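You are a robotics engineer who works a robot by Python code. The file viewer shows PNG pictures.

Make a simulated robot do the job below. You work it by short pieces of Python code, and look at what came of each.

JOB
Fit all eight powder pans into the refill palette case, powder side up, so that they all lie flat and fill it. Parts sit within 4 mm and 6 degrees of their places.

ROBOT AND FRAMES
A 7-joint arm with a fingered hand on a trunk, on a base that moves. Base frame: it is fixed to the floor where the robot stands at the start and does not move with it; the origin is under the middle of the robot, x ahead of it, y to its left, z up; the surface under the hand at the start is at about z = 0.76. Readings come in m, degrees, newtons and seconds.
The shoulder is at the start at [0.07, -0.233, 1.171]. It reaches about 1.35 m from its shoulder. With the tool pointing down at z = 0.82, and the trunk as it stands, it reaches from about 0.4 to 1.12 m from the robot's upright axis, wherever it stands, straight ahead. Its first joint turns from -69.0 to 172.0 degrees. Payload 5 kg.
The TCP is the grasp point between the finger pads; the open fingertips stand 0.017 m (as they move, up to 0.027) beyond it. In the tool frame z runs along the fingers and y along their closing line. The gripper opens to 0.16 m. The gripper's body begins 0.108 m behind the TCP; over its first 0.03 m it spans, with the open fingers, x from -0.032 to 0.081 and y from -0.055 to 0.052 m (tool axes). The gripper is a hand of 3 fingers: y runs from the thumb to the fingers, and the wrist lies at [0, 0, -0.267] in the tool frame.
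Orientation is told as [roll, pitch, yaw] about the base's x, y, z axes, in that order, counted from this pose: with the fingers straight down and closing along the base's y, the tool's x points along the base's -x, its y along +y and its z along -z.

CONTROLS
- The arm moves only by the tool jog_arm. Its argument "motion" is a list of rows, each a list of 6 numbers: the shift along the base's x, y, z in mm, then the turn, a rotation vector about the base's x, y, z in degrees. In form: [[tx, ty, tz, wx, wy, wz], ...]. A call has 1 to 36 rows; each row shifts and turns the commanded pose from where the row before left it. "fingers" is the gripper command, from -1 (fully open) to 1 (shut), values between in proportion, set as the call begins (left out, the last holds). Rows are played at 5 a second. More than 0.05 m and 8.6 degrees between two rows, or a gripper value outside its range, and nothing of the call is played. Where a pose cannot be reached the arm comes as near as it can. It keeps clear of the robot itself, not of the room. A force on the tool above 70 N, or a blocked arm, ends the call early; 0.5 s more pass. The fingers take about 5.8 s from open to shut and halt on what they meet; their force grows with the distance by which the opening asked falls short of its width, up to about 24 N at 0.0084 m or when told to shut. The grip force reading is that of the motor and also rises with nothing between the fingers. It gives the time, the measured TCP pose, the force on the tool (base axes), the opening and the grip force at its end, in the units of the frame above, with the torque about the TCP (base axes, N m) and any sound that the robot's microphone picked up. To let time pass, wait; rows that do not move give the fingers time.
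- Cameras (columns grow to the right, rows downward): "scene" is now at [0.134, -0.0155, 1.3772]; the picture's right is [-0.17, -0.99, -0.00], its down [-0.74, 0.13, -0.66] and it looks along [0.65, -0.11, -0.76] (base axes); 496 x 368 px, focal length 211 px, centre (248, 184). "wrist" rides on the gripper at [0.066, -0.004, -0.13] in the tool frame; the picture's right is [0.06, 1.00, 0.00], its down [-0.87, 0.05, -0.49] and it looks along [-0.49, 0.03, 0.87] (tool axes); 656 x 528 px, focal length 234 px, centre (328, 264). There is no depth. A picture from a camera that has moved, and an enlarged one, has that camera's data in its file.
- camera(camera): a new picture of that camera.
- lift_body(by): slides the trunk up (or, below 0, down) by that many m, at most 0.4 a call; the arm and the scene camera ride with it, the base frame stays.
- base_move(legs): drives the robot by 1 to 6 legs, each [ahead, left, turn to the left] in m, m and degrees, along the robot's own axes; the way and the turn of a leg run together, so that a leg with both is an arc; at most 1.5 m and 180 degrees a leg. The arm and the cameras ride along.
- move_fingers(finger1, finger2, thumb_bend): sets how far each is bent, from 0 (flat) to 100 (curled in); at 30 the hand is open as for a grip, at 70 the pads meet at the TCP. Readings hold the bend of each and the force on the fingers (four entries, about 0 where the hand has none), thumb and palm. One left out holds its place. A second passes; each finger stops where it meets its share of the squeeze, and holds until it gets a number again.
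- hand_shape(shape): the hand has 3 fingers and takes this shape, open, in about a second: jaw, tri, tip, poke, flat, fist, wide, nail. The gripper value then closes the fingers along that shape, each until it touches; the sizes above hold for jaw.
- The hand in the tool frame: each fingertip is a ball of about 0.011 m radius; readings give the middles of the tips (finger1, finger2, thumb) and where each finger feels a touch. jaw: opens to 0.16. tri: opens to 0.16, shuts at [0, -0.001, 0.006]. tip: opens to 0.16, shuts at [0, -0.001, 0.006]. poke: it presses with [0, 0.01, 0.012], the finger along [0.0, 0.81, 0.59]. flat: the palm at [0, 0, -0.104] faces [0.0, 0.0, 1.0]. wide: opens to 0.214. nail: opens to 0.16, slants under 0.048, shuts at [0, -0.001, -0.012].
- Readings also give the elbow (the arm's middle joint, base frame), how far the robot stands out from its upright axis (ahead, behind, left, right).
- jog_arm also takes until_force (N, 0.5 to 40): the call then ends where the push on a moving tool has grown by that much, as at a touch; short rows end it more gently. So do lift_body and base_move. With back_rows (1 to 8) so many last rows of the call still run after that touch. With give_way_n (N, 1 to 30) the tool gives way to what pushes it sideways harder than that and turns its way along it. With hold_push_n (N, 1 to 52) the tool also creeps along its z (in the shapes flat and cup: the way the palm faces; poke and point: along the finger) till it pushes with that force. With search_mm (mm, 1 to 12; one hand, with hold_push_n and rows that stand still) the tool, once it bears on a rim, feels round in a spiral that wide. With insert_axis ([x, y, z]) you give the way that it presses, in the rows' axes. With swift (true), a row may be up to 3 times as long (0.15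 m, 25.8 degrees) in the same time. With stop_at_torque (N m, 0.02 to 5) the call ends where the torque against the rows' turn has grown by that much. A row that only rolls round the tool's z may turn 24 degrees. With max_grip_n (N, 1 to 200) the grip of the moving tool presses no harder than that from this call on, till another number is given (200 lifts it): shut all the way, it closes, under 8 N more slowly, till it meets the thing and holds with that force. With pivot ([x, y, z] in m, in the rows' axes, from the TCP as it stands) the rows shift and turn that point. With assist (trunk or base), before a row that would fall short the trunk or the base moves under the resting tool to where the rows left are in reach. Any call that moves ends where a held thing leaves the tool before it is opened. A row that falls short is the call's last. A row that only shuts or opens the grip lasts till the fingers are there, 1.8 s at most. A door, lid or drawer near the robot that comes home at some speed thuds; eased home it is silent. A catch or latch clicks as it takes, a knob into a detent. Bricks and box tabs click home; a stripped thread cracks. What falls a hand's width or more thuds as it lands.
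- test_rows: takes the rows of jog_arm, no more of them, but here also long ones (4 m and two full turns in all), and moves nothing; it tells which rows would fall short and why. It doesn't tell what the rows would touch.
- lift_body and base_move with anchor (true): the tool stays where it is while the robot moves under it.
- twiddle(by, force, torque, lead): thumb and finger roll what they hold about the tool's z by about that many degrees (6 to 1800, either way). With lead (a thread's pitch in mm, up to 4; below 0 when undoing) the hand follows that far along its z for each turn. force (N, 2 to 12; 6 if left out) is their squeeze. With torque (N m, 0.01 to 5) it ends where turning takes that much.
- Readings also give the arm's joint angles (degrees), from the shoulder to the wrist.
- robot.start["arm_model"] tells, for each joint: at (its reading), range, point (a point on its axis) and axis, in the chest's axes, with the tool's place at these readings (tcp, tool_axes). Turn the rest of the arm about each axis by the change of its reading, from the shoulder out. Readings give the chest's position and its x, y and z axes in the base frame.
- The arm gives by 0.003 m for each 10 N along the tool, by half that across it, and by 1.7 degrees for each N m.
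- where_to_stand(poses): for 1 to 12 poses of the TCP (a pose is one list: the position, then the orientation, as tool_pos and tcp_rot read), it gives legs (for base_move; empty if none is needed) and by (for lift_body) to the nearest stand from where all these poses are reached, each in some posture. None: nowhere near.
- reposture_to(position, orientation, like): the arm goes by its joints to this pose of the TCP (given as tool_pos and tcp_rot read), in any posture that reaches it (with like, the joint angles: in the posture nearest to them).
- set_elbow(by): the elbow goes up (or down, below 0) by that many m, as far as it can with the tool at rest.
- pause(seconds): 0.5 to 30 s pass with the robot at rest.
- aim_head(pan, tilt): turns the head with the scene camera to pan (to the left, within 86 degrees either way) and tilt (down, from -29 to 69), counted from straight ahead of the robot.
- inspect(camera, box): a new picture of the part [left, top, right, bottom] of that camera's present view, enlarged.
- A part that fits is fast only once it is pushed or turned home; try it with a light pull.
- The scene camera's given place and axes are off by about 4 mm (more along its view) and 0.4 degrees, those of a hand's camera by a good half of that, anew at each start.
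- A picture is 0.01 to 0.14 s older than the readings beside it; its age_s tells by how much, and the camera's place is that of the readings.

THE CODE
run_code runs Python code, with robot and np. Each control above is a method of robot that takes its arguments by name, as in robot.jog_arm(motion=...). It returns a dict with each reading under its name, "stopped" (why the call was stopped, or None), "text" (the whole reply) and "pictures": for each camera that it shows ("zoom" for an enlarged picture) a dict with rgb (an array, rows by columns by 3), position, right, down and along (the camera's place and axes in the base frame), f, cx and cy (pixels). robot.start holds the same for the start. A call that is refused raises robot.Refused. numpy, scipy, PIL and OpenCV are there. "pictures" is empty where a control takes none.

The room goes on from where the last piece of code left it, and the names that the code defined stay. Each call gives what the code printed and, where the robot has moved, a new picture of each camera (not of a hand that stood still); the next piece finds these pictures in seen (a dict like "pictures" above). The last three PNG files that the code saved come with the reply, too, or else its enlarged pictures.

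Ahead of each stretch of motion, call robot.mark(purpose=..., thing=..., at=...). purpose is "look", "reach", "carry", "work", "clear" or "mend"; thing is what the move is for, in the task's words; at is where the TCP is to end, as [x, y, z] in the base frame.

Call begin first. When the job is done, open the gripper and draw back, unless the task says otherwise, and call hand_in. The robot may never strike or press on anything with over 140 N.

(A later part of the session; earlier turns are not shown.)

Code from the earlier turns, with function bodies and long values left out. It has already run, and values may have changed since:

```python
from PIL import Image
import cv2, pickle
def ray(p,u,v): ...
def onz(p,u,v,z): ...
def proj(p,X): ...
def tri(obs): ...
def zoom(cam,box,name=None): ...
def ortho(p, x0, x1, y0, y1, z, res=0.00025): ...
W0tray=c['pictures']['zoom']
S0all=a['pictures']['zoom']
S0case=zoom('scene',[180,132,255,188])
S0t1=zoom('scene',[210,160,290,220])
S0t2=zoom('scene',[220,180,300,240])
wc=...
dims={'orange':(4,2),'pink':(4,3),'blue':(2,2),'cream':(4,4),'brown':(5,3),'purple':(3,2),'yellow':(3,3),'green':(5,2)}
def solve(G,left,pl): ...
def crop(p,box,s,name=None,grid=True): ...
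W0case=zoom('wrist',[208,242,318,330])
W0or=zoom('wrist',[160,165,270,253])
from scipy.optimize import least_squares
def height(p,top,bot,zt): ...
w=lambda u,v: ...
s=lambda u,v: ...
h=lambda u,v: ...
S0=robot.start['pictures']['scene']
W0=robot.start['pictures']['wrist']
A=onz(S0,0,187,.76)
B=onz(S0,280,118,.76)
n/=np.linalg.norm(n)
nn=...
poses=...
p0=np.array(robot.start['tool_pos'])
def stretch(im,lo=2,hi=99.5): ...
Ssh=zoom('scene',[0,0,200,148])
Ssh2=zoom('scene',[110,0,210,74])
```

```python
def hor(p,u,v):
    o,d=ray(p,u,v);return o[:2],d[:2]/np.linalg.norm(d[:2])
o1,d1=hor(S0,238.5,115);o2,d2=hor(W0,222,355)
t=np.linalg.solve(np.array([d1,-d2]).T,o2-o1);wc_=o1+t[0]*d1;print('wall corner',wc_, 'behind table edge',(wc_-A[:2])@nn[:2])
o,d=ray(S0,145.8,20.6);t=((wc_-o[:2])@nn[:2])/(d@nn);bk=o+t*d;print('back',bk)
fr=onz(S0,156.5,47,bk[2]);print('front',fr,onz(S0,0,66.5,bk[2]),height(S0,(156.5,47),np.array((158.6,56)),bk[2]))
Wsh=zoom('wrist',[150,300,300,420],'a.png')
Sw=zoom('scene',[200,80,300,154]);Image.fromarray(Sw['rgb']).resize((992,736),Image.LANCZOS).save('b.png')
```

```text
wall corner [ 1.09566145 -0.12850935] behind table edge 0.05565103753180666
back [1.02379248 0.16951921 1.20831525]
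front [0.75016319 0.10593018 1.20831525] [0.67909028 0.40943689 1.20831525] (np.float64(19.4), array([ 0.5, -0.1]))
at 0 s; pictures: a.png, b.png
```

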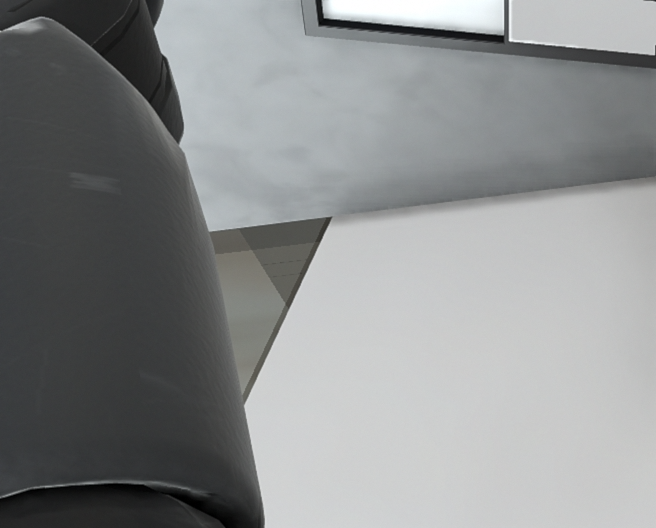

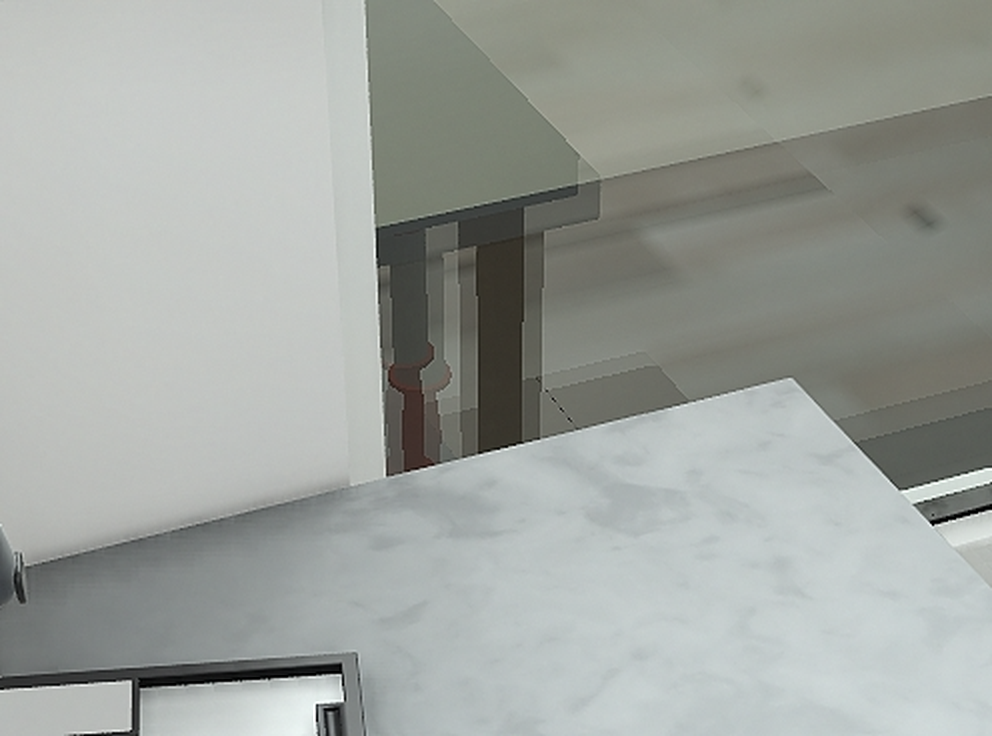

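```python
from scipy.spatial.transform import Rotation as Rot
from scipy.interpolate import CubicSpline, PchipInterpolator
R0=np.diag([-1.,1,-1])
def Rtool(rpy): return Rot.from_euler('xyz',rpy,degrees=True).as_matrix()@R0
last=robot.start
def show(r,full=False):
    global last; last=r
    ks=['clock','tool_pos','tcp_rot','force','width','finger_force','finger forces','fingertips']+(['joint angles','elbow','chest position','robot x, y, heading'] if full else [])
    print('stopped:',r['stopped'],'|',' | '.join(f"{k} {r[k]}" for k in ks if k in r))
    ex=[k for k in r if k not in robot.start]
    if ex: print({k:r[k] for k in ex})
    return r
def gv(wd): return float(np.clip(1-2*wd/0.16,-1,1))
def bez(P,t):
    P=[np.array(p,float) for p in P]
    while len(P)>1: P=[(1-t)*a_+t*b_ for a_,b_ in zip(P[:-1],P[1:])]
    return P[0]
def rows_path(ctrl,rot0,rot1,vmax=35,wmax=8,nmin=2,rwin=(0,1)):
    ts=np.linspace(0,1,400);Q=np.array([bez(ctrl,t) for t in ts]);L=np.r_[0,np.cumsum(np.linalg.norm(np.diff(Q,axis=0),axis=1))]
    rv=(Rot.from_euler('xyz',rot1,degrees=True)*Rot.from_euler('xyz',rot0,degrees=True).inv()).as_rotvec(degrees=True)
    for n in range(nmin,37):
        s_=np.linspace(0,1,n+1);s_=0.3*s_+0.7*(3*s_**2-2*s_**3)
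        P=np.stack([np.interp(s_*L[-1],L,Q[:,i]) for i in range(3)],-1)
        a_=np.clip((np.linspace(0,1,n+1)-rwin[0])/(rwin[1]-rwin[0]),0,1);a_=0.5*a_+0.5*(3*a_**2-2*a_**3)
        rows=np.c_[np.diff(P,axis=0)*1000,np.outer(np.diff(a_),rv)]
        if np.linalg.norm(rows[:,:3],axis=1).max()<=vmax and np.linalg.norm(rows[:,3:],axis=1).max()<=wmax: break
    return rows.tolist()
def zoom_on(cam,full,X,margin=6,minw=None):
    uv=proj(full,X);H,Wd=full['rgb'].shape[:2]
    l,t=np.floor(uv.min(0)-margin);r,b_=np.ceil(uv.max(0)+margin)
    minw=minw or Wd/6
    if r-l<minw: c_=(l+r)/2;l,r=c_-minw/2,c_+minw/2
    l,t,r,b_=max(0,l),max(0,t),min(Wd,r),min(H,b_)
    if r-l<16 or b_-t<16: return None
    return zoom(cam,[l,t,r,b_])
def rect(x,y,th,L,Wd,z):
    c_,s_=np.cos(np.radians(th)),np.sin(np.radians(th))
    return np.array([[x+c_*a_*L/2-s_*b_*Wd/2,y+s_*a_*L/2+c_*b_*Wd/2,z] for a_,b_ in((1,1),(-1,1),(-1,-1),(1,-1))])
# x, y, direction of long side
pan={'orange':[.7111,-.0351,88.6],'blue':[.6627,-.128,24.5],'cream':[.6403,-.0561,72.8],'brown':[.6058,-.1735,-43.4],'purple':[.5722,-.0545,75.5],'yellow':[.5347,-.2029,35.3],'green':[.523,-.1008,-41],'pink':[.721,-.133,29]}
size=lambda k,g=0.0015:(dims[k][0]*.013-g,dims[k][1]*.013-g)
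def survey(r,names,case=True):
    full=robot.camera(camera='wrist')['pictures']['wrist']
    V={'r':{k:v for k,v in r.items() if k!='pictures'},'full':full}
    for k in names: V[k]=zoom_on('wrist',full,rect(*pan[k],*size(k),.772),10)
    if case: V['case']=zoom_on('wrist',full,rect(.846,.0065,-3.6,.122,.188,.77),6)
    return V
views=[survey(robot.start,list(pan))]
robot.mark(purpose='reach',thing='blue powder pan',at=[.663,-.128,.785])
show(robot.hand_shape(shape='tri'))
p0=np.array(last['tool_pos']);cmd=np.array([.652,-.085,.92])
r=show(robot.jog_arm(motion=rows_path([p0,cmd],last['tcp_rot'],[0,0,16]),fingers=gv(.07)),True)
views.append(survey(r,list(pan)))
```

```text
stopped: None | clock 0.9 | tool_pos [0.6108, 0.1303, 1.0454] | tcp_rot [0.1, 0.1, 0.0] | force [-0.4, -0.4, 1.0] | width 0.16 | finger_force 0.1 | finger forces [0.1, 0.0, 0.0, 0.0, 0.0, 0.1] | fingertips [[0.0149, 0.0906, 0.007], [-0.0148, 0.09, 0.0065], [0.0, -0.0924, 0.0054]]
stopped: None | clock 4.1 | tool_pos [0.6508, -0.0845, 0.9197] | tcp_rot [0.0, -0.2, 15.9] | force [0.1, -0.1, -0.1] | width 0.0695 | finger_force 0.0 | finger forces [0.0, 0.0, 0.1, 0.1, 0.0, 0.0] | fingertips [[0.0151, 0.0453, 0.0055], [-0.0146, 0.0446, 0.0057], [-0.0001, -0.0469, 0.0048]] | joint angles [121.5, 28.0, -116.9, 119.2, -67.1, 18.4, 72.5] | elbow [0.513, -0.4684, 1.4263] | chest position [0.0063, -0.0044, 1.1707] | robot x, y, heading [-0.0032, -0.0003, 0.0]
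{"joints allow a turn about the tool's z of": [100.0, -250.0]}
at 4 s; pictures: scene, wrist, 049_zoom.png, 050_zoom.png, 051_zoom.png
```

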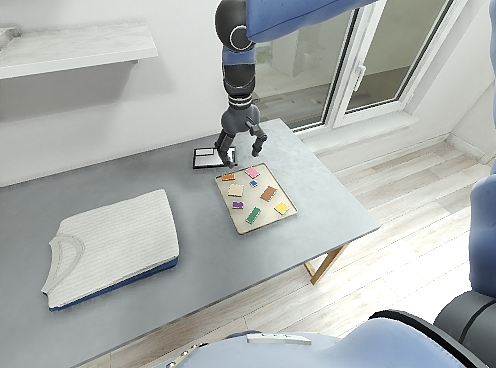

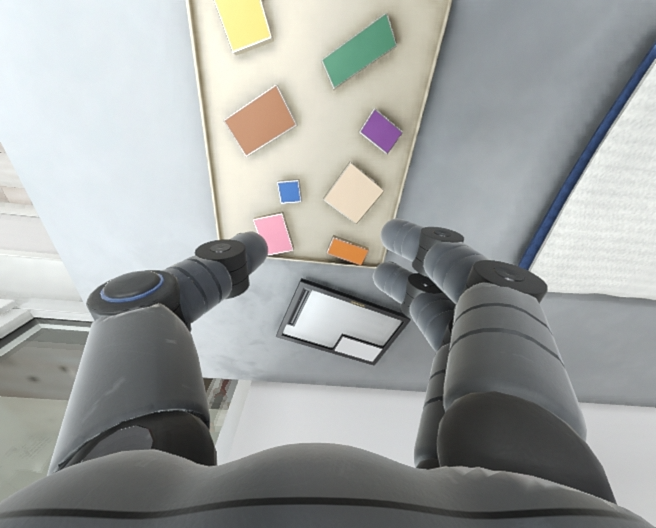

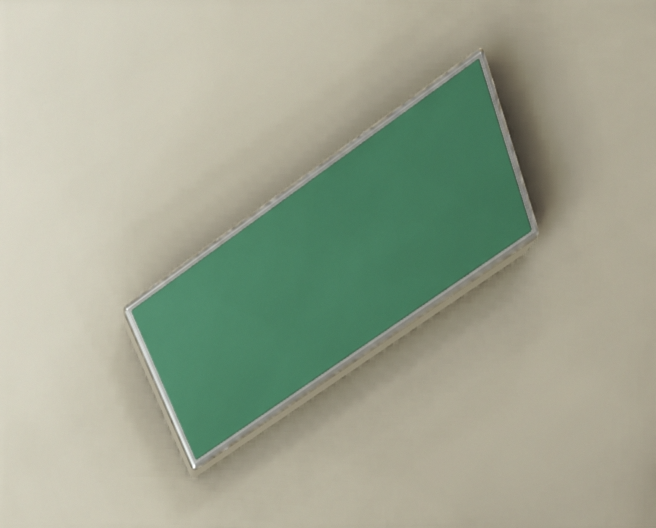

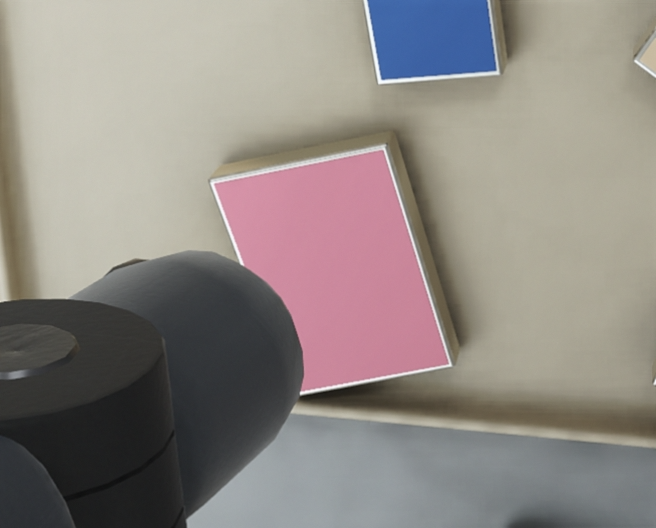

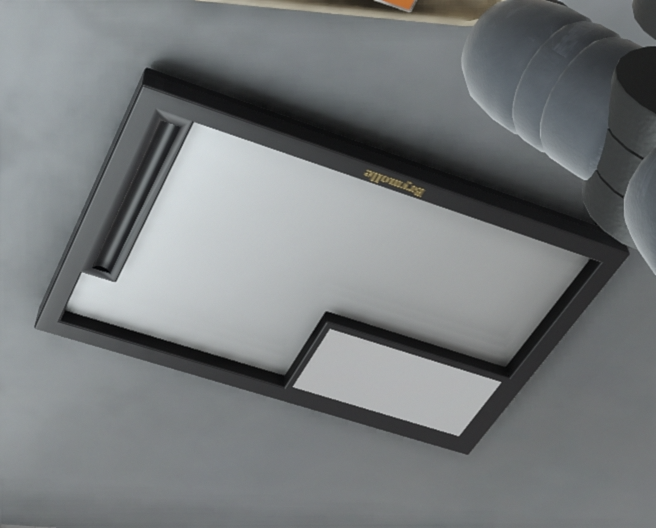

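```python
V=views[1]
def tile(ims,nc):
    h_=max(i.shape[0] for i in ims);w_=max(i.shape[1] for i in ims);nr=-(-len(ims)//nc)
    T=np.zeros((nr*h_,nc*w_,3),np.uint8)
    for j,i in enumerate(ims): T[j//nc*h_:j//nc*h_+i.shape[0],j%nc*w_:j%nc*w_+i.shape[1]]=i
    return T
def around(p,X,half=40,s=5):
    u,v=proj(p,X)[0];im=cv2.getRectSubPix(p['rgb'],(2*half,2*half),(float(u),float(v)));return cv2.resize(im,None,fx=s,fy=s,interpolation=cv2.INTER_CUBIC)
ims=[]
for k in ('blue','cream','orange'):
    for X in rect(*pan[k],*size(k),.772): ims.append(around(V[k],X,40,4))
Image.fromarray(tile(ims,4)).save('a.png')
for V in views:
    r=V['r'];Rt=Rtool(r['tcp_rot']);p=V['full']
    print(Rt.T@(p['position']-np.array(r['tool_pos'])),Rt.T@p['right'],Rt.T@p['along'],p['position'],V['blue']['position'],V['blue']['f'],V['blue']['cx'])
print(last['text'])
```

```text
[ 0.06392488 -0.00287522 -0.12879384] [ 6.25039191e-02  9.98002304e-01 -4.49072428e-04] [-0.49181926  0.03128144  0.87009886] [0.5468 0.1272 1.1743] [0.5468 0.1272 1.1743] 1405.4 1257.8
[ 0.06434651 -0.00410348 -0.13102541] [6.34007403e-02 9.98053147e-01 1.78691205e-04] [-0.49053034  0.03096753  0.87081758] [ 0.5896 -0.1062  1.0505] [ 0.5896 -0.1062  1.0505] 1392.6 560.6
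clock: 4.1
tool_pos: [0.6508, -0.0845, 0.9197]
tcp_rot: [0.0, -0.2, 15.9]
force: [0.1, -0.1, -0.1]
wrist_torque: [0.01, -0.02, 0.04]
width: 0.0695
finger_force: 0.0
shape: tri
bend: [53.0, 53.0, 53.0]
finger forces: [0.0, 0.0, 0.1, 0.1, 0.0, 0.0]
fingertips: [[0.0151, 0.0453, 0.0055], [-0.0146, 0.0446, 0.0057], [-0.0001, -0.0469, 0.0048]]
joint angles: [121.5, 28.0, -116.9, 119.2, -67.1, 18.4, 72.5]
elbow: [0.513, -0.4684, 1.4263]
joints allow a turn about the tool's z of: [100.0, -250.0]
trunk travel left (down, up): [-0.561, 0.379]
robot x, y, heading: [-0.0032, -0.0003, 0.0]
stands out: [0.699, 0.28, 0.28, 0.563]
chest position: [0.0063, -0.0044, 1.1707]
chest axes: [[1.0, 0.0, -0.0043], [0.0001, 1.0, 0.0031], [0.0043, -0.0031, 1.0]]
head pan, tilt: [-9.6, 48.8]
at 4 s; pictures: a.png
```

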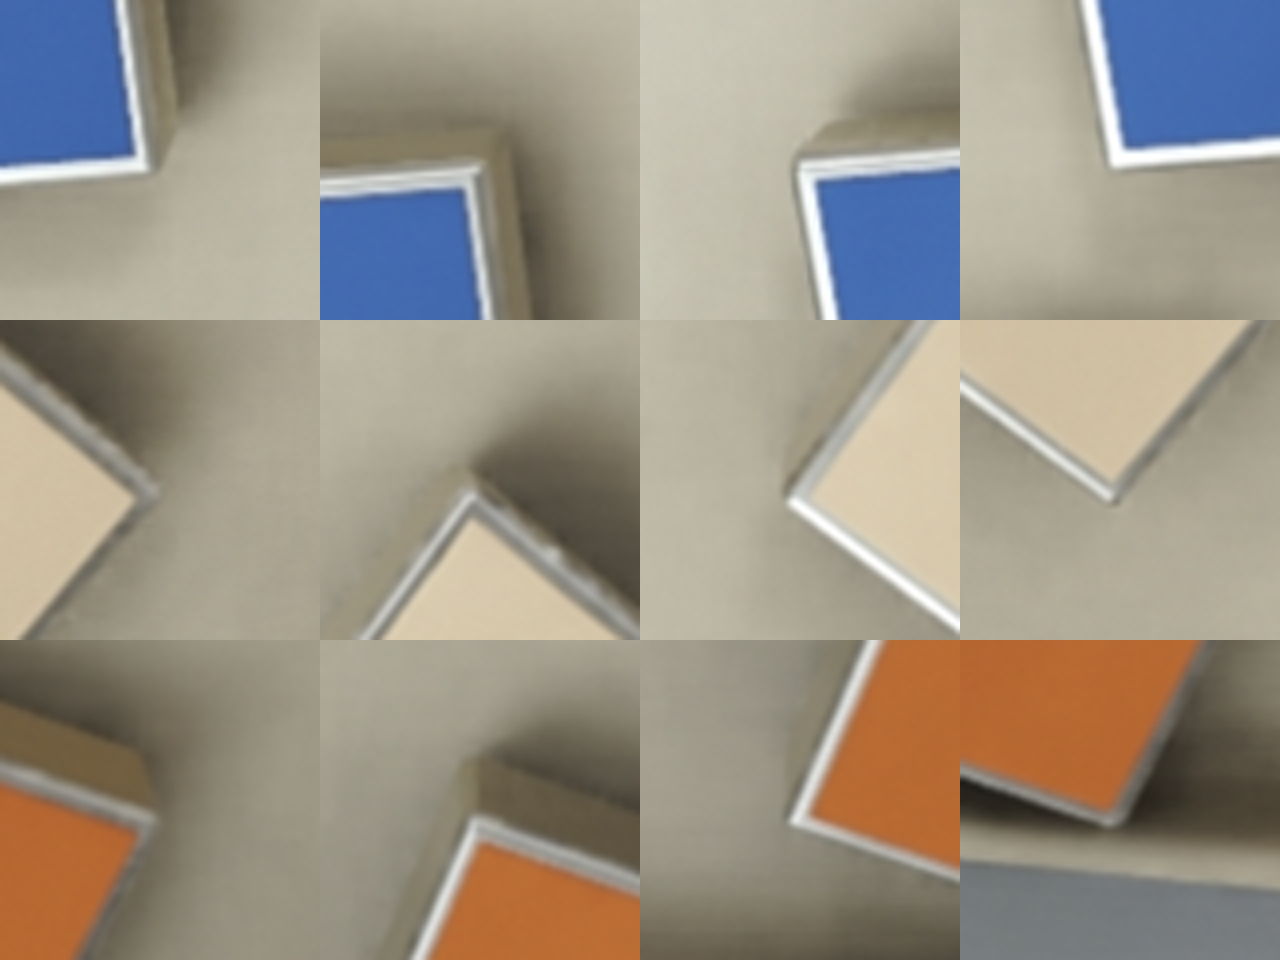

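```python
p0=np.array(last['tool_pos']);cmd=np.array([.6627,-.1275,.825])
r=show(robot.jog_arm(motion=rows_path([p0,cmd+[0,0,.03],cmd],last['tcp_rot'],[0,0,24.5],vmax=30),fingers=gv(.036)),True)
views.append(survey(r,['blue','brown','cream','purple','orange','pink']))
Image.fromarray(views[-1]['blue']['rgb']).save('a.png')
Image.fromarray(views[-1]['case']['rgb']).save('b.png')
p=zoom('scene',[215,140,297,202]);Image.fromarray(p['rgb']).resize((992,736),Image.LANCZOS).save('c.png')
```

```text
stopped: None | clock 5.5 | tool_pos [0.6631, -0.1262, 0.8258] | tcp_rot [-0.1, 0.0, 24.5] | force [0.8, -0.3, 0.4] | width 0.0361 | finger_force 0.1 | finger forces [0.0, 0.0, 0.0, 0.1, 0.0, 0.1] | fingertips [[0.0152, 0.0282, 0.0059], [-0.015, 0.0282, 0.0061], [0.0006, -0.0299, 0.005]] | joint angles [115.6, 30.5, -122.3, 118.3, -63.8, 10.6, 59.5] | elbow [0.5299, -0.4894, 1.3692] | chest position [0.0056, -0.0044, 1.17] | robot x, y, heading [-0.0032, -0.0003, 0.0]
{"joints allow a turn about the tool's z of": [110.0, -230.0]}
at 5 s; pictures: scene, wrist, a.png, b.png, c.png
```

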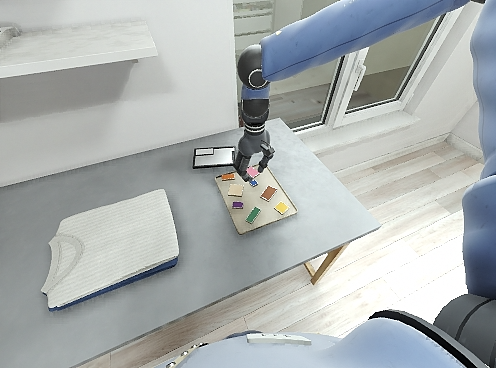

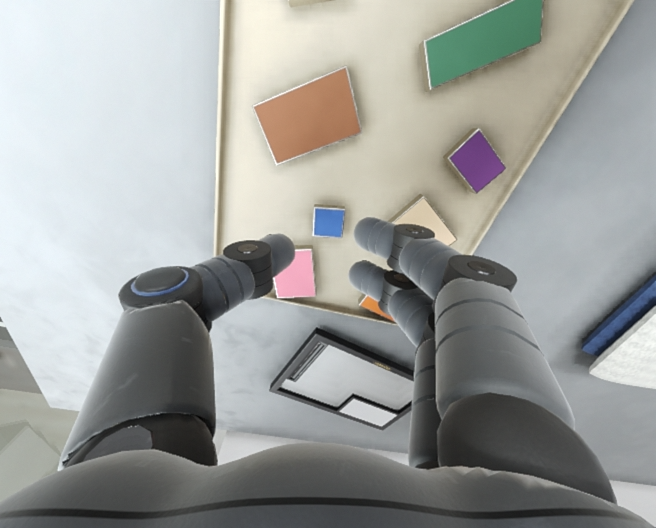

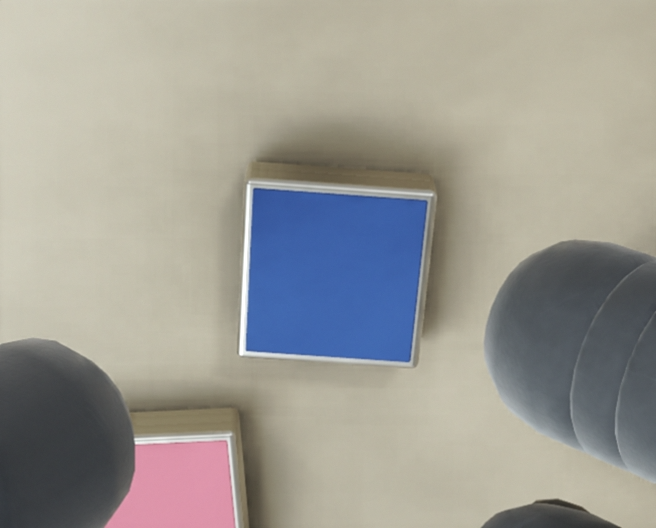

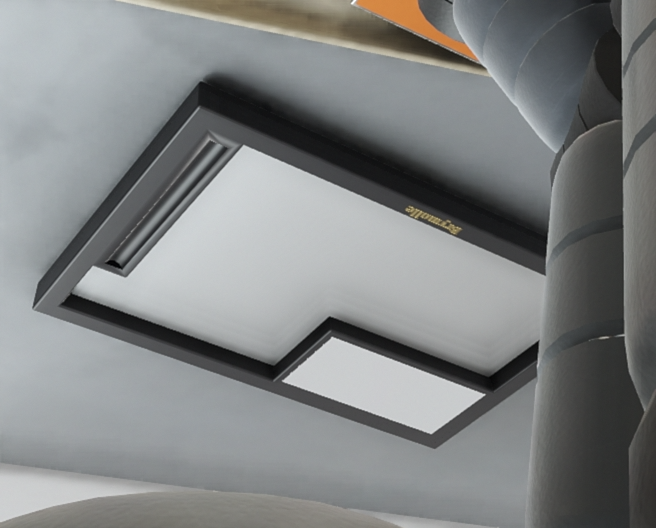

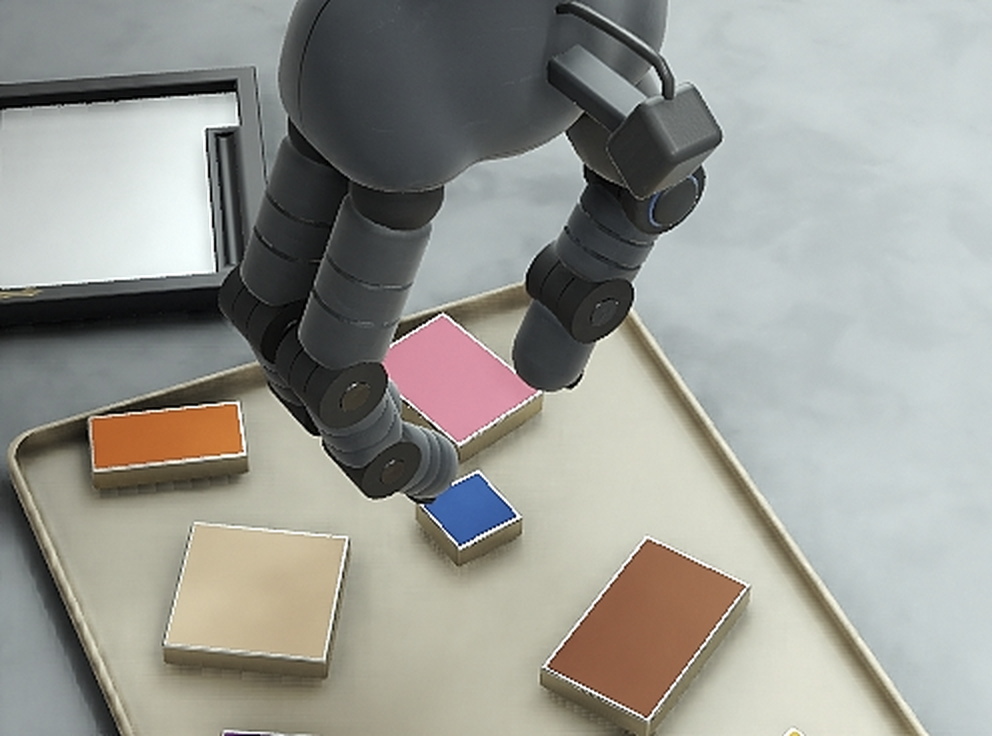

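```python
from scipy.ndimage import map_coordinates, gaussian_filter1d
def samp(p,uv):
    im=p['rgb'].astype(np.float32) if 'f32' not in p else p['f32'];p['f32']=im
    uv=uv.astype(np.float32)
    return cv2.remap(im,uv[...,0]-0.5,uv[...,1]-0.5,cv2.INTER_LINEAR,borderMode=cv2.BORDER_CONSTANT,borderValue=(np.nan,)*3)
def camR(p):
    M=np.array([p['right'],p['down'],p['along']]).T;U,_,Vt=np.linalg.svd(M);return U@Vt
def withpose(p,Rc,c):
    q=dict(p);q['position']=np.array(c);q['right'],q['down'],q['along']=Rc.T;return q
def norm_xy(p,uv): return np.c_[(uv[:,0]-p['cx'])/p['f'],(uv[:,1]-p['cy'])/p['f'],np.ones(len(uv))]
def chroma(c): 
    c=np.asarray(c,float);return c/(c.sum(-1,keepdims=True)+1e-6)
COL={k:np.nanmedian(samp(views[1][k],proj(views[1][k],rect(*pan[k],.012,.012,.772)+([.012,0,0] if k=='yellow' else 0))[None])[0],0) for k in pan}
print({k:np.round(v) for k,v in COL.items()})
def pan_edges(p,k,C,rng=0.002,step=0.001):
    """C: 4 powder corners (3D). returns per side normalized image points"""
    out=[];ctr=C.mean(0);ref=chroma(COL[k]);tol=max(0.018,0.45*np.linalg.norm(ref-1/3))
    for i in range(4):
        A_,B_=C[i],C[(i+1)%4];L=np.linalg.norm(B_-A_);t=(B_-A_)/L;n_=(A_+B_)/2-ctr;n_-=t*(n_@t);n_/=np.linalg.norm(n_)
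        s_=np.arange(0.0015,L-0.0015,step);o=np.arange(-rng-0.0006,rng+0.001,0.00004)
        X=A_+s_[:,None,None]*t+o[None,:,None]*n_
        uv=proj(p,X.reshape(-1,3)).reshape(len(s_),len(o),2);I=samp(p,uv);pts=[]
        for j in range(len(s_)):
            if np.isnan(I[j]).any(): continue
            c0=I[j,:12].mean(0)
            if np.linalg.norm(chroma(c0)-ref)>tol or c0.sum()<0.45*COL[k].sum(): continue
            d=np.linalg.norm(I[j]-c0,axis=1);th=22 if k=='cream' else 35
            m=np.argmax(d>th)
            if d[m]<=th or m>len(o)-20 or m<12: continue
            pk=d[m:m+14].max();h_=pk/2;m2=np.argmax(d>h_)
            if m2<1 or abs(m2-m)>14: continue
            f_=(h_-d[m2-1])/(d[m2]-d[m2-1]);pts.append(uv[j,m2-1]*(1-f_)+uv[j,m2]*f_)
        out.append(norm_xy(p,np.array(pts).reshape(-1,2)))
    return out
def lum_edge(p,A_,B_,n_,rng=0.002,step=0.002,thr=25,end=0.003):
    """bright on the +n side"""
    L=np.linalg.norm(B_-A_);t=(B_-A_)/L
    s_=np.arange(end,L-end,step);o=np.linspace(-rng-0.0008,rng+0.0008,113)
    if len(s_)==0: return np.zeros((0,3))
    X=A_+s_[:,None,None]*t+o[None,:,None]*n_
    uv=proj(p,X.reshape(-1,3)).reshape(len(s_),len(o),2);I=samp(p,uv).mean(-1);pts=[]
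    for j in range(len(s_)):
        if np.isnan(I[j]).any(): continue
        px=np.linalg.norm(uv[j,1]-uv[j,0]);g=gaussian_filter1d(I[j],max(1,0.7/px),order=1);m=np.argmax(g);w_=int(np.ceil(2.5/px))
        if abs(o[m])>rng: continue
        if I[j,min(m+w_,len(o)-1)]-I[j,max(0,m-w_)]<thr: continue
        f_=0.5*(g[m-1]-g[m+1])/(g[m-1]-2*g[m]+g[m+1]-1e-9);pts.append(uv[j,m]+f_*(uv[j,m+1]-uv[j,m]))
    return norm_xy(p,np.array(pts).reshape(-1,2))
def line_res(Rc,c,A_,B_,pts):
    n_=np.cross(Rc.T@(A_-c),Rc.T@(B_-c));return (pts@n_)/np.linalg.norm(n_[:2])*1400
# case frame: a far, b left (mm)
CG=dict(an=-52.75,af=52.75,bl=85.25,br=-85.25,am=13.75,bm=7.25,ab=25.25,bb=-72.25,oa=60,ob=93,dep=5.8,hh=10,m0=16,m1=50.5,m2=10,m3=83,mz=0.2)
case=[.8455,.0065,-3.6,.77]
def cpt(case,a_,b_,dz=0):
    c_,s_=np.cos(np.radians(case[2])),np.sin(np.radians(case[2]));return np.array([case[0]+(c_*a_-s_*b_)/1e3,case[1]+(s_*a_+c_*b_)/1e3,case[3]+dz/1e3])
def case_segs(case,g,c):
    S=[]
    inner=[(g['an'],g['bl']),(g['am'],g['bl']),(g['am'],g['bm']),(g['af'],g['bm']),(g['af'],g['br']),(g['ab'],g['br']),(g['ab'],g['bb']),(g['an'],g['bb'])]
    outer=[(-g['oa'],g['ob']),(-g['oa'],-g['ob']),(g['oa'],-g['ob']),(g['oa'],g['ob'])]
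    mir=[(g['m0'],g['m3']),(g['m1'],g['m3']),(g['m1'],g['m2']),(g['m0'],g['m2'])]
    for poly,dz0,dz1 in((inner,0,-g['dep']),(outer,0,-g['hh']),(mir,g['mz'],g['mz'])):
        for i in range(len(poly)):
            A_,B_=cpt(case,*poly[i]),cpt(case,*poly[(i+1)%len(poly)]);t=(B_-A_)/np.linalg.norm(B_-A_);n_=np.array([t[1],-t[0],0])
            dz=np.array([0,0,(dz1 if (c-A_)@n_>0 else dz0)/1e3]);S.append((A_+dz,B_+dz,n_))
    return S
def draw(p,segs=(),pts=(),s=2):
    im=cv2.resize(p['rgb'],None,fx=s,fy=s,interpolation=cv2.INTER_CUBIC)
    for q in segs:
        a_,b_=(proj(p,np.array(q[:2]))*s-0.5)*16;cv2.line(im,tuple(int(x) for x in a_),tuple(int(x) for x in b_),(255,0,0),1,cv2.LINE_AA,4)
    for P in pts:
        for x,y,_ in P: cv2.circle(im,(int(((x*p['f']+p['cx'])*s-.5)*16),int(((y*p['f']+p['cy'])*s-.5)*16)),24,(0,255,0),-1,cv2.LINE_AA,4)
    return im
loop=lambda C:[(C[i],C[(i+1)%len(C)]) for i in range(len(C))]
ims=[]
for V in views:
    p=V['case'];S=case_segs(case,CG,p['position']);E=[lum_edge(p,*q,rng=.003) for q in S];ims.append(draw(p,S,E,1))
p=views[1]['cream'];C=rect(*pan['cream'],*size('cream',.0035),.772);ims.append(draw(p,loop(C),pan_edges(p,'cream',C),1))
Image.fromarray(tile(ims,2)).save('a.png')
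```

```text
{'orange': array([184., 105.,  51.], dtype=float32), 'blue': array([ 67., 107., 177.], dtype=float32), 'cream': array([213., 199., 171.], dtype=float32), 'brown': array([167., 120.,  89.], dtype=float32), 'purple': array([101.,  62., 120.], dtype=float32), 'yellow': array([237., 214., 107.], dtype=float32), 'green': array([ 72., 125.,  96.], dtype=float32), 'pink': array([202., 136., 157.], dtype=float32)}
at 5 s; pictures: a.png
```

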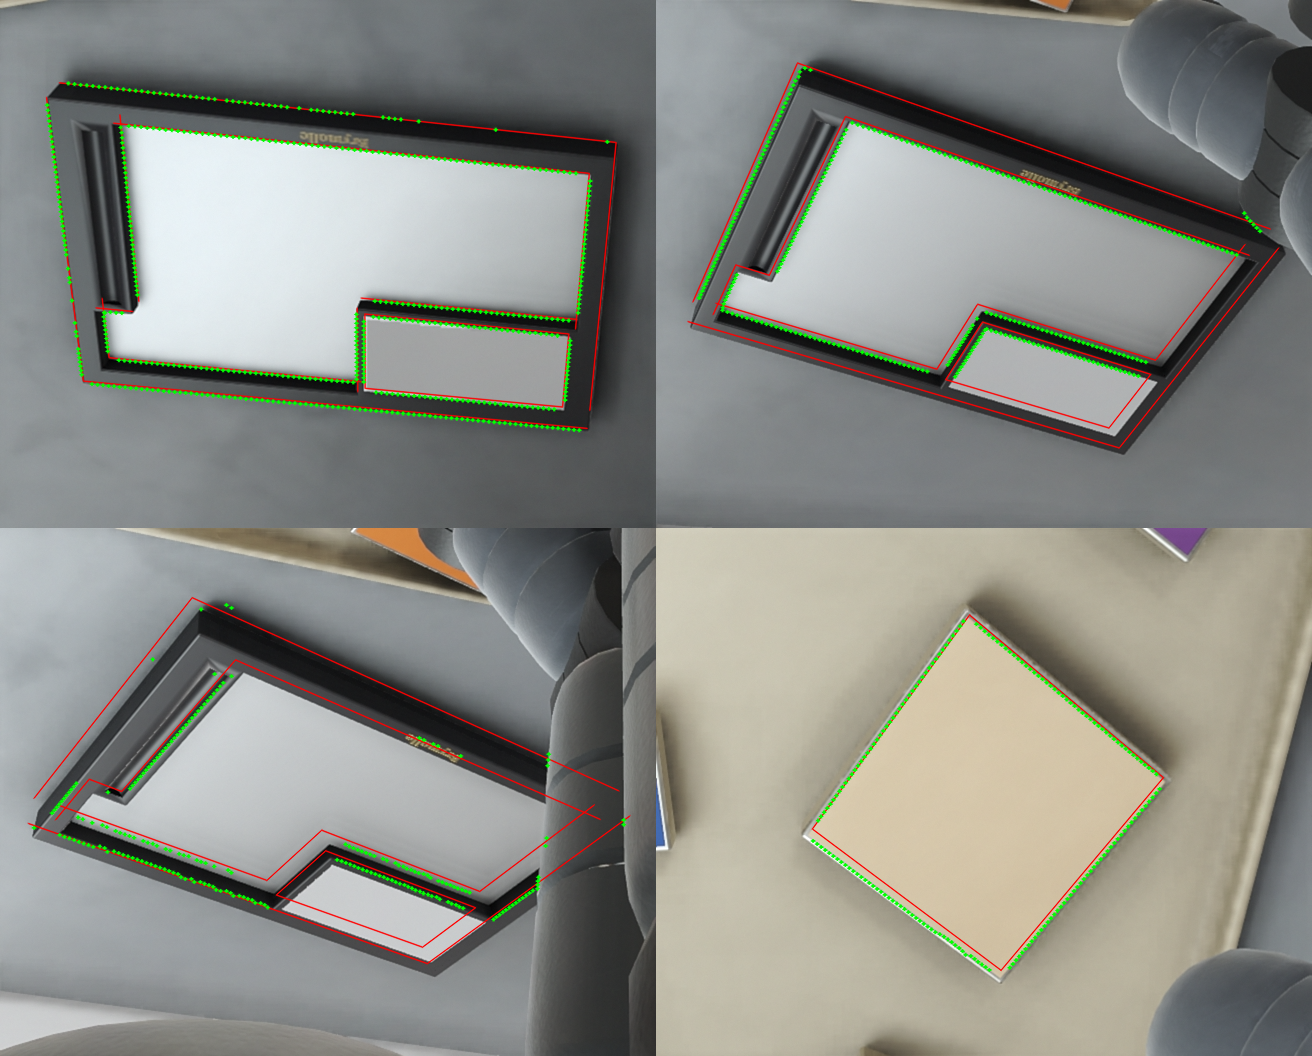

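```python
for obs in ([(590,174),(598,261),None],[(358,310),(327,320),(332,329)],[(48,98),(143,84),(199,106)],[(84,381),(35,327),(33,308)],[(587,429),(467,454),(436,448)]):
    X,e=tri([(V['case'],*o) for V,o in zip(views,obs) if o]);print(np.round(X,4),np.round(e,4))
for V in views:
    r=V['r'];Rt=Rtool(r['tcp_rot']);p=V['full']
    print(np.round(Rt.T@(p['position']-np.array(r['tool_pos'])),4),np.round(Rt.T@p['right'],4),np.round(Rt.T@p['along'],4))
```

```text
[0.7971 0.0953 0.7732] [0.0005 0.0005]
[0.8569 0.0141 0.775 ] [0.0004 0.0009 0.0007]
[ 0.778  -0.0803  0.7748] [0.0008 0.0008 0.0009]
[ 0.8961 -0.088   0.7752] [0.0011 0.0006 0.0008]
[0.9073 0.0953 0.7758] [0.0009 0.0009 0.0007]
[ 0.0639 -0.0029 -0.1288] [ 6.25e-02  9.98e-01 -4.00e-04] [-0.4918  0.0313  0.8701]
[ 0.0643 -0.0041 -0.131 ] [6.340e-02 9.981e-01 2.000e-04] [-0.4905  0.031   0.8708]
[ 0.0649 -0.0052 -0.1317] [ 0.0627  0.998  -0.0019] [-0.4888  0.0324  0.8717]
at 5 s; pictures: none, as the robot has not moved
```

```python
case=[.8420,.0072,-3.6,.775]
CG={k:(v*0.99 if k not in('dep','hh','mz') else v) for k,v in CG.items()}
ZT=.7725;cell=.013;pg=.0035
for V in views: V['Rc']=camR(V['full']);V['c']=np.array(V['full']['position'])
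psize=lambda k,cell,pg:(dims[k][0]*cell-pg,dims[k][1]*cell-pg)
names=list(pan);gk=list(CG)
def extract(V,rng):
    E={}
    for k in names:
        if V.get(k) is not None: E[k]=pan_edges(withpose(V[k],V['Rc'],V['c']),k,rect(*pan[k],*psize(k,cell,pg),ZT),rng)
    if V.get('case') is not None:
        p=withpose(V['case'],V['Rc'],V['c']);E['case']=[lum_edge(p,*q,rng=rng) for q in case_segs(case,CG,V['c'])]
    V['E']=E
def bundle(views):
    global case,CG,ZT,cell,pg
    x0=np.r_[np.ravel([pan[k] for k in names]),case,[CG[k] for k in gk],ZT,cell,pg,np.zeros(6*len(views))]
    def unpack(x):
        P={k:x[3*i:3*i+3] for i,k in enumerate(names)};cs=x[24:28];g=dict(zip(gk,x[28:28+len(gk)]));zt,ce,pg_=x[28+len(gk):31+len(gk)];d=x[31+len(gk):].reshape(-1,6)
        return P,cs,g,zt,ce,pg_,[(Rot.from_rotvec(q[3:]).as_matrix()@V['Rc'],V['c']+q[:3]) for q,V in zip(d,views)]
    def f(x,rep=False):
        P,cs,g,zt,ce,pg_,cams=unpack(x);res=[]
        for V,(Rc,c) in zip(views,cams):
            for k,E in V['E'].items():
                S=case_segs(cs,g,c) if k=='case' else loop(rect(*P[k],*psize(k,ce,pg_),zt))
                rr=[line_res(Rc,c,q[0],q[1],e) for q,e in zip(S,E)];res+=rr
                if rep: print(k,[(len(a_),round(float(np.median(a_)),1)) if len(a_) else None for a_ in rr])
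            res.append((c-V['full']['position'])/0.004);res.append(Rot.from_matrix(Rc@camR(V['full']).T).as_rotvec(degrees=True)/0.5)
        res.append((x[28:28+len(gk)]-x0[28:28+len(gk)])*0.05)
        return np.concatenate(res)
    s_=least_squares(f,x0,loss='soft_l1',f_scale=0.6,x_scale='jac',max_nfev=40)
    P,cs,CG,ZT,cell,pg,cams=unpack(s_.x);case=list(cs)
    for k in names: pan[k]=list(P[k])
    for V,(Rc,c) in zip(views,cams): V['Rc'],V['c']=Rc,c
    x1=s_.x.copy();x1[31+len(gk):]=0
    return lambda:f(x1,True)
for rng in (.003,.0015,.0008):
    for V in views: extract(V,rng)
    rep=bundle(views)
rep()
print({k:np.round(v,4) for k,v in pan.items()});print(np.round(case,4),{k:round(float(v),2) for k,v in CG.items()},ZT,cell,pg)
def camrep(V):
    r=V['r'];Rt=Rtool(r['tcp_rot']);Rn=camR(V['full'])
    print('vs cam reading (tool axes)',np.round(Rt.T@(V['c']-V['full']['position'])*1e3,2),np.round(Rt.T@Rot.from_matrix(V['Rc']@Rn.T).as_rotvec(degrees=True),2),'vs tool reading',np.round(Rt.T@(V['c']-r['tool_pos'])*1e3,2),np.round(Rot.from_matrix(Rt.T@V['Rc']).as_euler('zyx',degrees=True),2))
for V in views: camrep(V)
```

```text
orange [(46, -0.3), (20, -0.7), (46, -0.6), (20, -0.2)]
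blue [(20, -0.2), (20, 0.1), (20, -0.3), (20, 0.3)]
cream [(46, -0.4), (46, 0.7), (46, -0.0), (46, -0.3)]
brown [(59, 0.7), (33, 0.1), (59, 0.2), (33, -0.3)]
purple [(33, 0.4), (20, -0.4), (33, -0.3), (20, 0.3)]
yellow [(33, -0.5), (33, -0.0), (33, -0.1), (33, -0.2)]
green [(59, -0.2), (20, -0.1), (59, -0.3), (20, -0.3)]
pink [(28, -0.2), (33, 0.1), (9, 0.7), None]
case [(29, -0.2), (36, 0.2), (15, 0.7), (43, 0.0), (10, 0.2), (4, 0.1), (36, -0.1), (74, 0.1), (49, 0.0), (46, -0.1), (90, -0.0), None, (15, 0.2), (34, 0.1), (15, 0.1), (34, 0.0)]
orange [(46, -0.2), (20, -0.1), (46, -0.1), (20, -0.1)]
blue [(20, -0.3), (20, -0.1), (20, -0.4), (20, -0.6)]
cream [(46, 0.3), (46, -0.3), (46, 1.1), (46, 0.2)]
brown [(59, 0.0), (33, -0.1), (59, 0.1), (33, -0.1)]
purple [(33, 1.0), (20, 1.9), (33, 1.8), (20, -0.1)]
yellow [(22, -0.3), None, (31, -0.4), (33, 0.1)]
green [(59, -0.0), (20, -0.1), (59, 0.0), (20, -0.1)]
pink [(46, -0.1), (33, -0.3), (18, -0.2), (32, -0.1)]
case [(29, 0.1), (36, 0.0), (17, 0.0), (43, -0.1), (8, -0.1), (4, -0.2), (36, 0.2), (75, -0.0), (3, -0.1), (57, 0.1), (90, -0.1), (57, -0.1), (15, -0.1), (34, -0.0), (15, -0.0), (34, 0.0)]
orange [None, (11, 0.3), (39, -0.0), None]
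blue [(20, -0.1), (20, -0.2), (20, 0.0), (20, -0.0)]
cream [(46, 0.2), (27, 0.0), None, (6, -0.0)]
brown [(59, 0.1), (33, -0.2), (59, 0.2), (33, -0.1)]
purple [(33, -0.1), (20, 0.1), (33, 0.1), (20, 0.6)]
pink [(46, 0.1), (12, 0.1), (22, -0.1), (33, -0.0)]
case [(13, 0.4), (36, -0.1), (17, -0.5), (43, 0.1), (8, -0.3), (4, 0.1), (36, -0.1), (62, -0.1), (1, -0.5), (57, -0.0), (90, 0.1), (31, 0.1), (15, -0.1), (34, 0.0), (15, 0.0), (34, -0.0)]
{'orange': array([ 7.10300e-01, -3.56000e-02,  8.84511e+01]), 'blue': array([ 0.6617, -0.1273, 23.9332]), 'cream': array([ 6.4020e-01, -5.6500e-02,  7.3016e+01]), 'brown': array([  0.6053,  -0.1725, -43.2837]), 'purple': array([ 5.72200e-01, -5.44000e-02,  7.60859e+01]), 'yellow': array([ 0.5344, -0.2017, 34.7768]), 'green': array([  0.5231,  -0.1005, -41.4961]), 'pink': array([ 0.7202, -0.1321, 30.9577])}
[ 0.8416  0.007  -3.6098  0.7761] {'an': -52.05, 'af': 52.01, 'bl': 84.45, 'br': -84.23, 'am': 13.65, 'bm': 7.12, 'ab': 25.81, 'bb': -71.34, 'oa': 59.78, 'ob': 92.02, 'dep': 5.41, 'hh': 9.61, 'm0': 15.93, 'm1': 50.33, 'm2': 9.46, 'm3': 82.64, 'mz': 0.58} 0.776706212190469 0.012958030491017203 0.003076298926798972
vs cam reading (tool axes) [-0.33 -0.51 -0.7 ] [0.09 0.08 0.  ] vs tool reading [  63.6    -3.39 -129.49] [ 85.89 -29.39  -1.96]
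vs cam reading (tool axes) [0.07 0.53 0.14] [ 0.02  0.02 -0.01] vs tool reading [  64.41   -3.58 -130.88] [ 85.82 -29.36  -2.02]
vs cam reading (tool axes) [0.1  0.07 0.54] [ 0.    0.05 -0.01] vs tool reading [  64.99   -5.09 -131.15] [ 85.87 -29.22  -2.13]
at 5 s; pictures: none, as the robot has not moved
```

```python
V=views[2];P=lambda p,V=V:withpose(p,V['Rc'],V['c'])
zg=zoom('wrist',[400,10,510,98]);zy=zoom('wrist',[260,0,370,88])
ims=[around(P(V['blue']),X+[0,0,-.003],32,10) for X in rect(*pan['blue'],*psize('blue',cell,.0012),ZT)[1:3]]
ims+=[around(P(V['pink']),X+[0,0,-.003],32,10) for X in rect(*pan['pink'],*psize('pink',cell,.0012),ZT)[1:2]]
ims+=[around(P(zg),X+[0,0,-.003],64,5) for X in rect(*pan['green'],*psize('green',cell,.0012),ZT)[3:4]]
Image.fromarray(tile(ims,2)).save('a.png')
zf=zoom('wrist',[250,195,410,315]);V['fing']=zf
Rt=Rtool(last['tcp_rot']);Rn=camR(V['full'])
MR=np.mean([Rtool(V_['r']['tcp_rot']).T@camR(V_['full']) for V_ in views],0);U,_,Vt=np.linalg.svd(MR);MR=U@Vt
Mc=np.array([.0644,-.004,-.1305])
q=withpose(zf,MR,Mc);im=cv2.resize(zf['rgb'],None,fx=2,fy=2,interpolation=cv2.INTER_CUBIC)
def ballsil(c,X,R,n=90):
    d=X-c;D=np.linalg.norm(d);d/=D;e1=np.cross(d,[1,0,0]);e1/=np.linalg.norm(e1);e2=np.cross(d,e1);a_=np.linspace(0,2*np.pi,n,endpoint=False)
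    rad=np.outer(np.cos(a_),e1)+np.outer(np.sin(a_),e2)
    return X-d*R*R/D+R*np.sqrt(1-R*R/D/D)*rad,rad
for X in last['fingertips']:
    for u,v in proj(q,ballsil(Mc,np.array(X),.011)[0])*2: cv2.circle(im,(int(u),int(v)),2,(255,0,0),-1)
Image.fromarray(im).save('b.png')
p=zoom('scene',[225,140,285,185]);Image.fromarray((255*(p['rgb']/255.)**0.7).astype(np.uint8)).resize((1240,920),Image.LANCZOS).save('c.png')
```

```text
at 5 s; pictures: a.png, b.png, c.png
```

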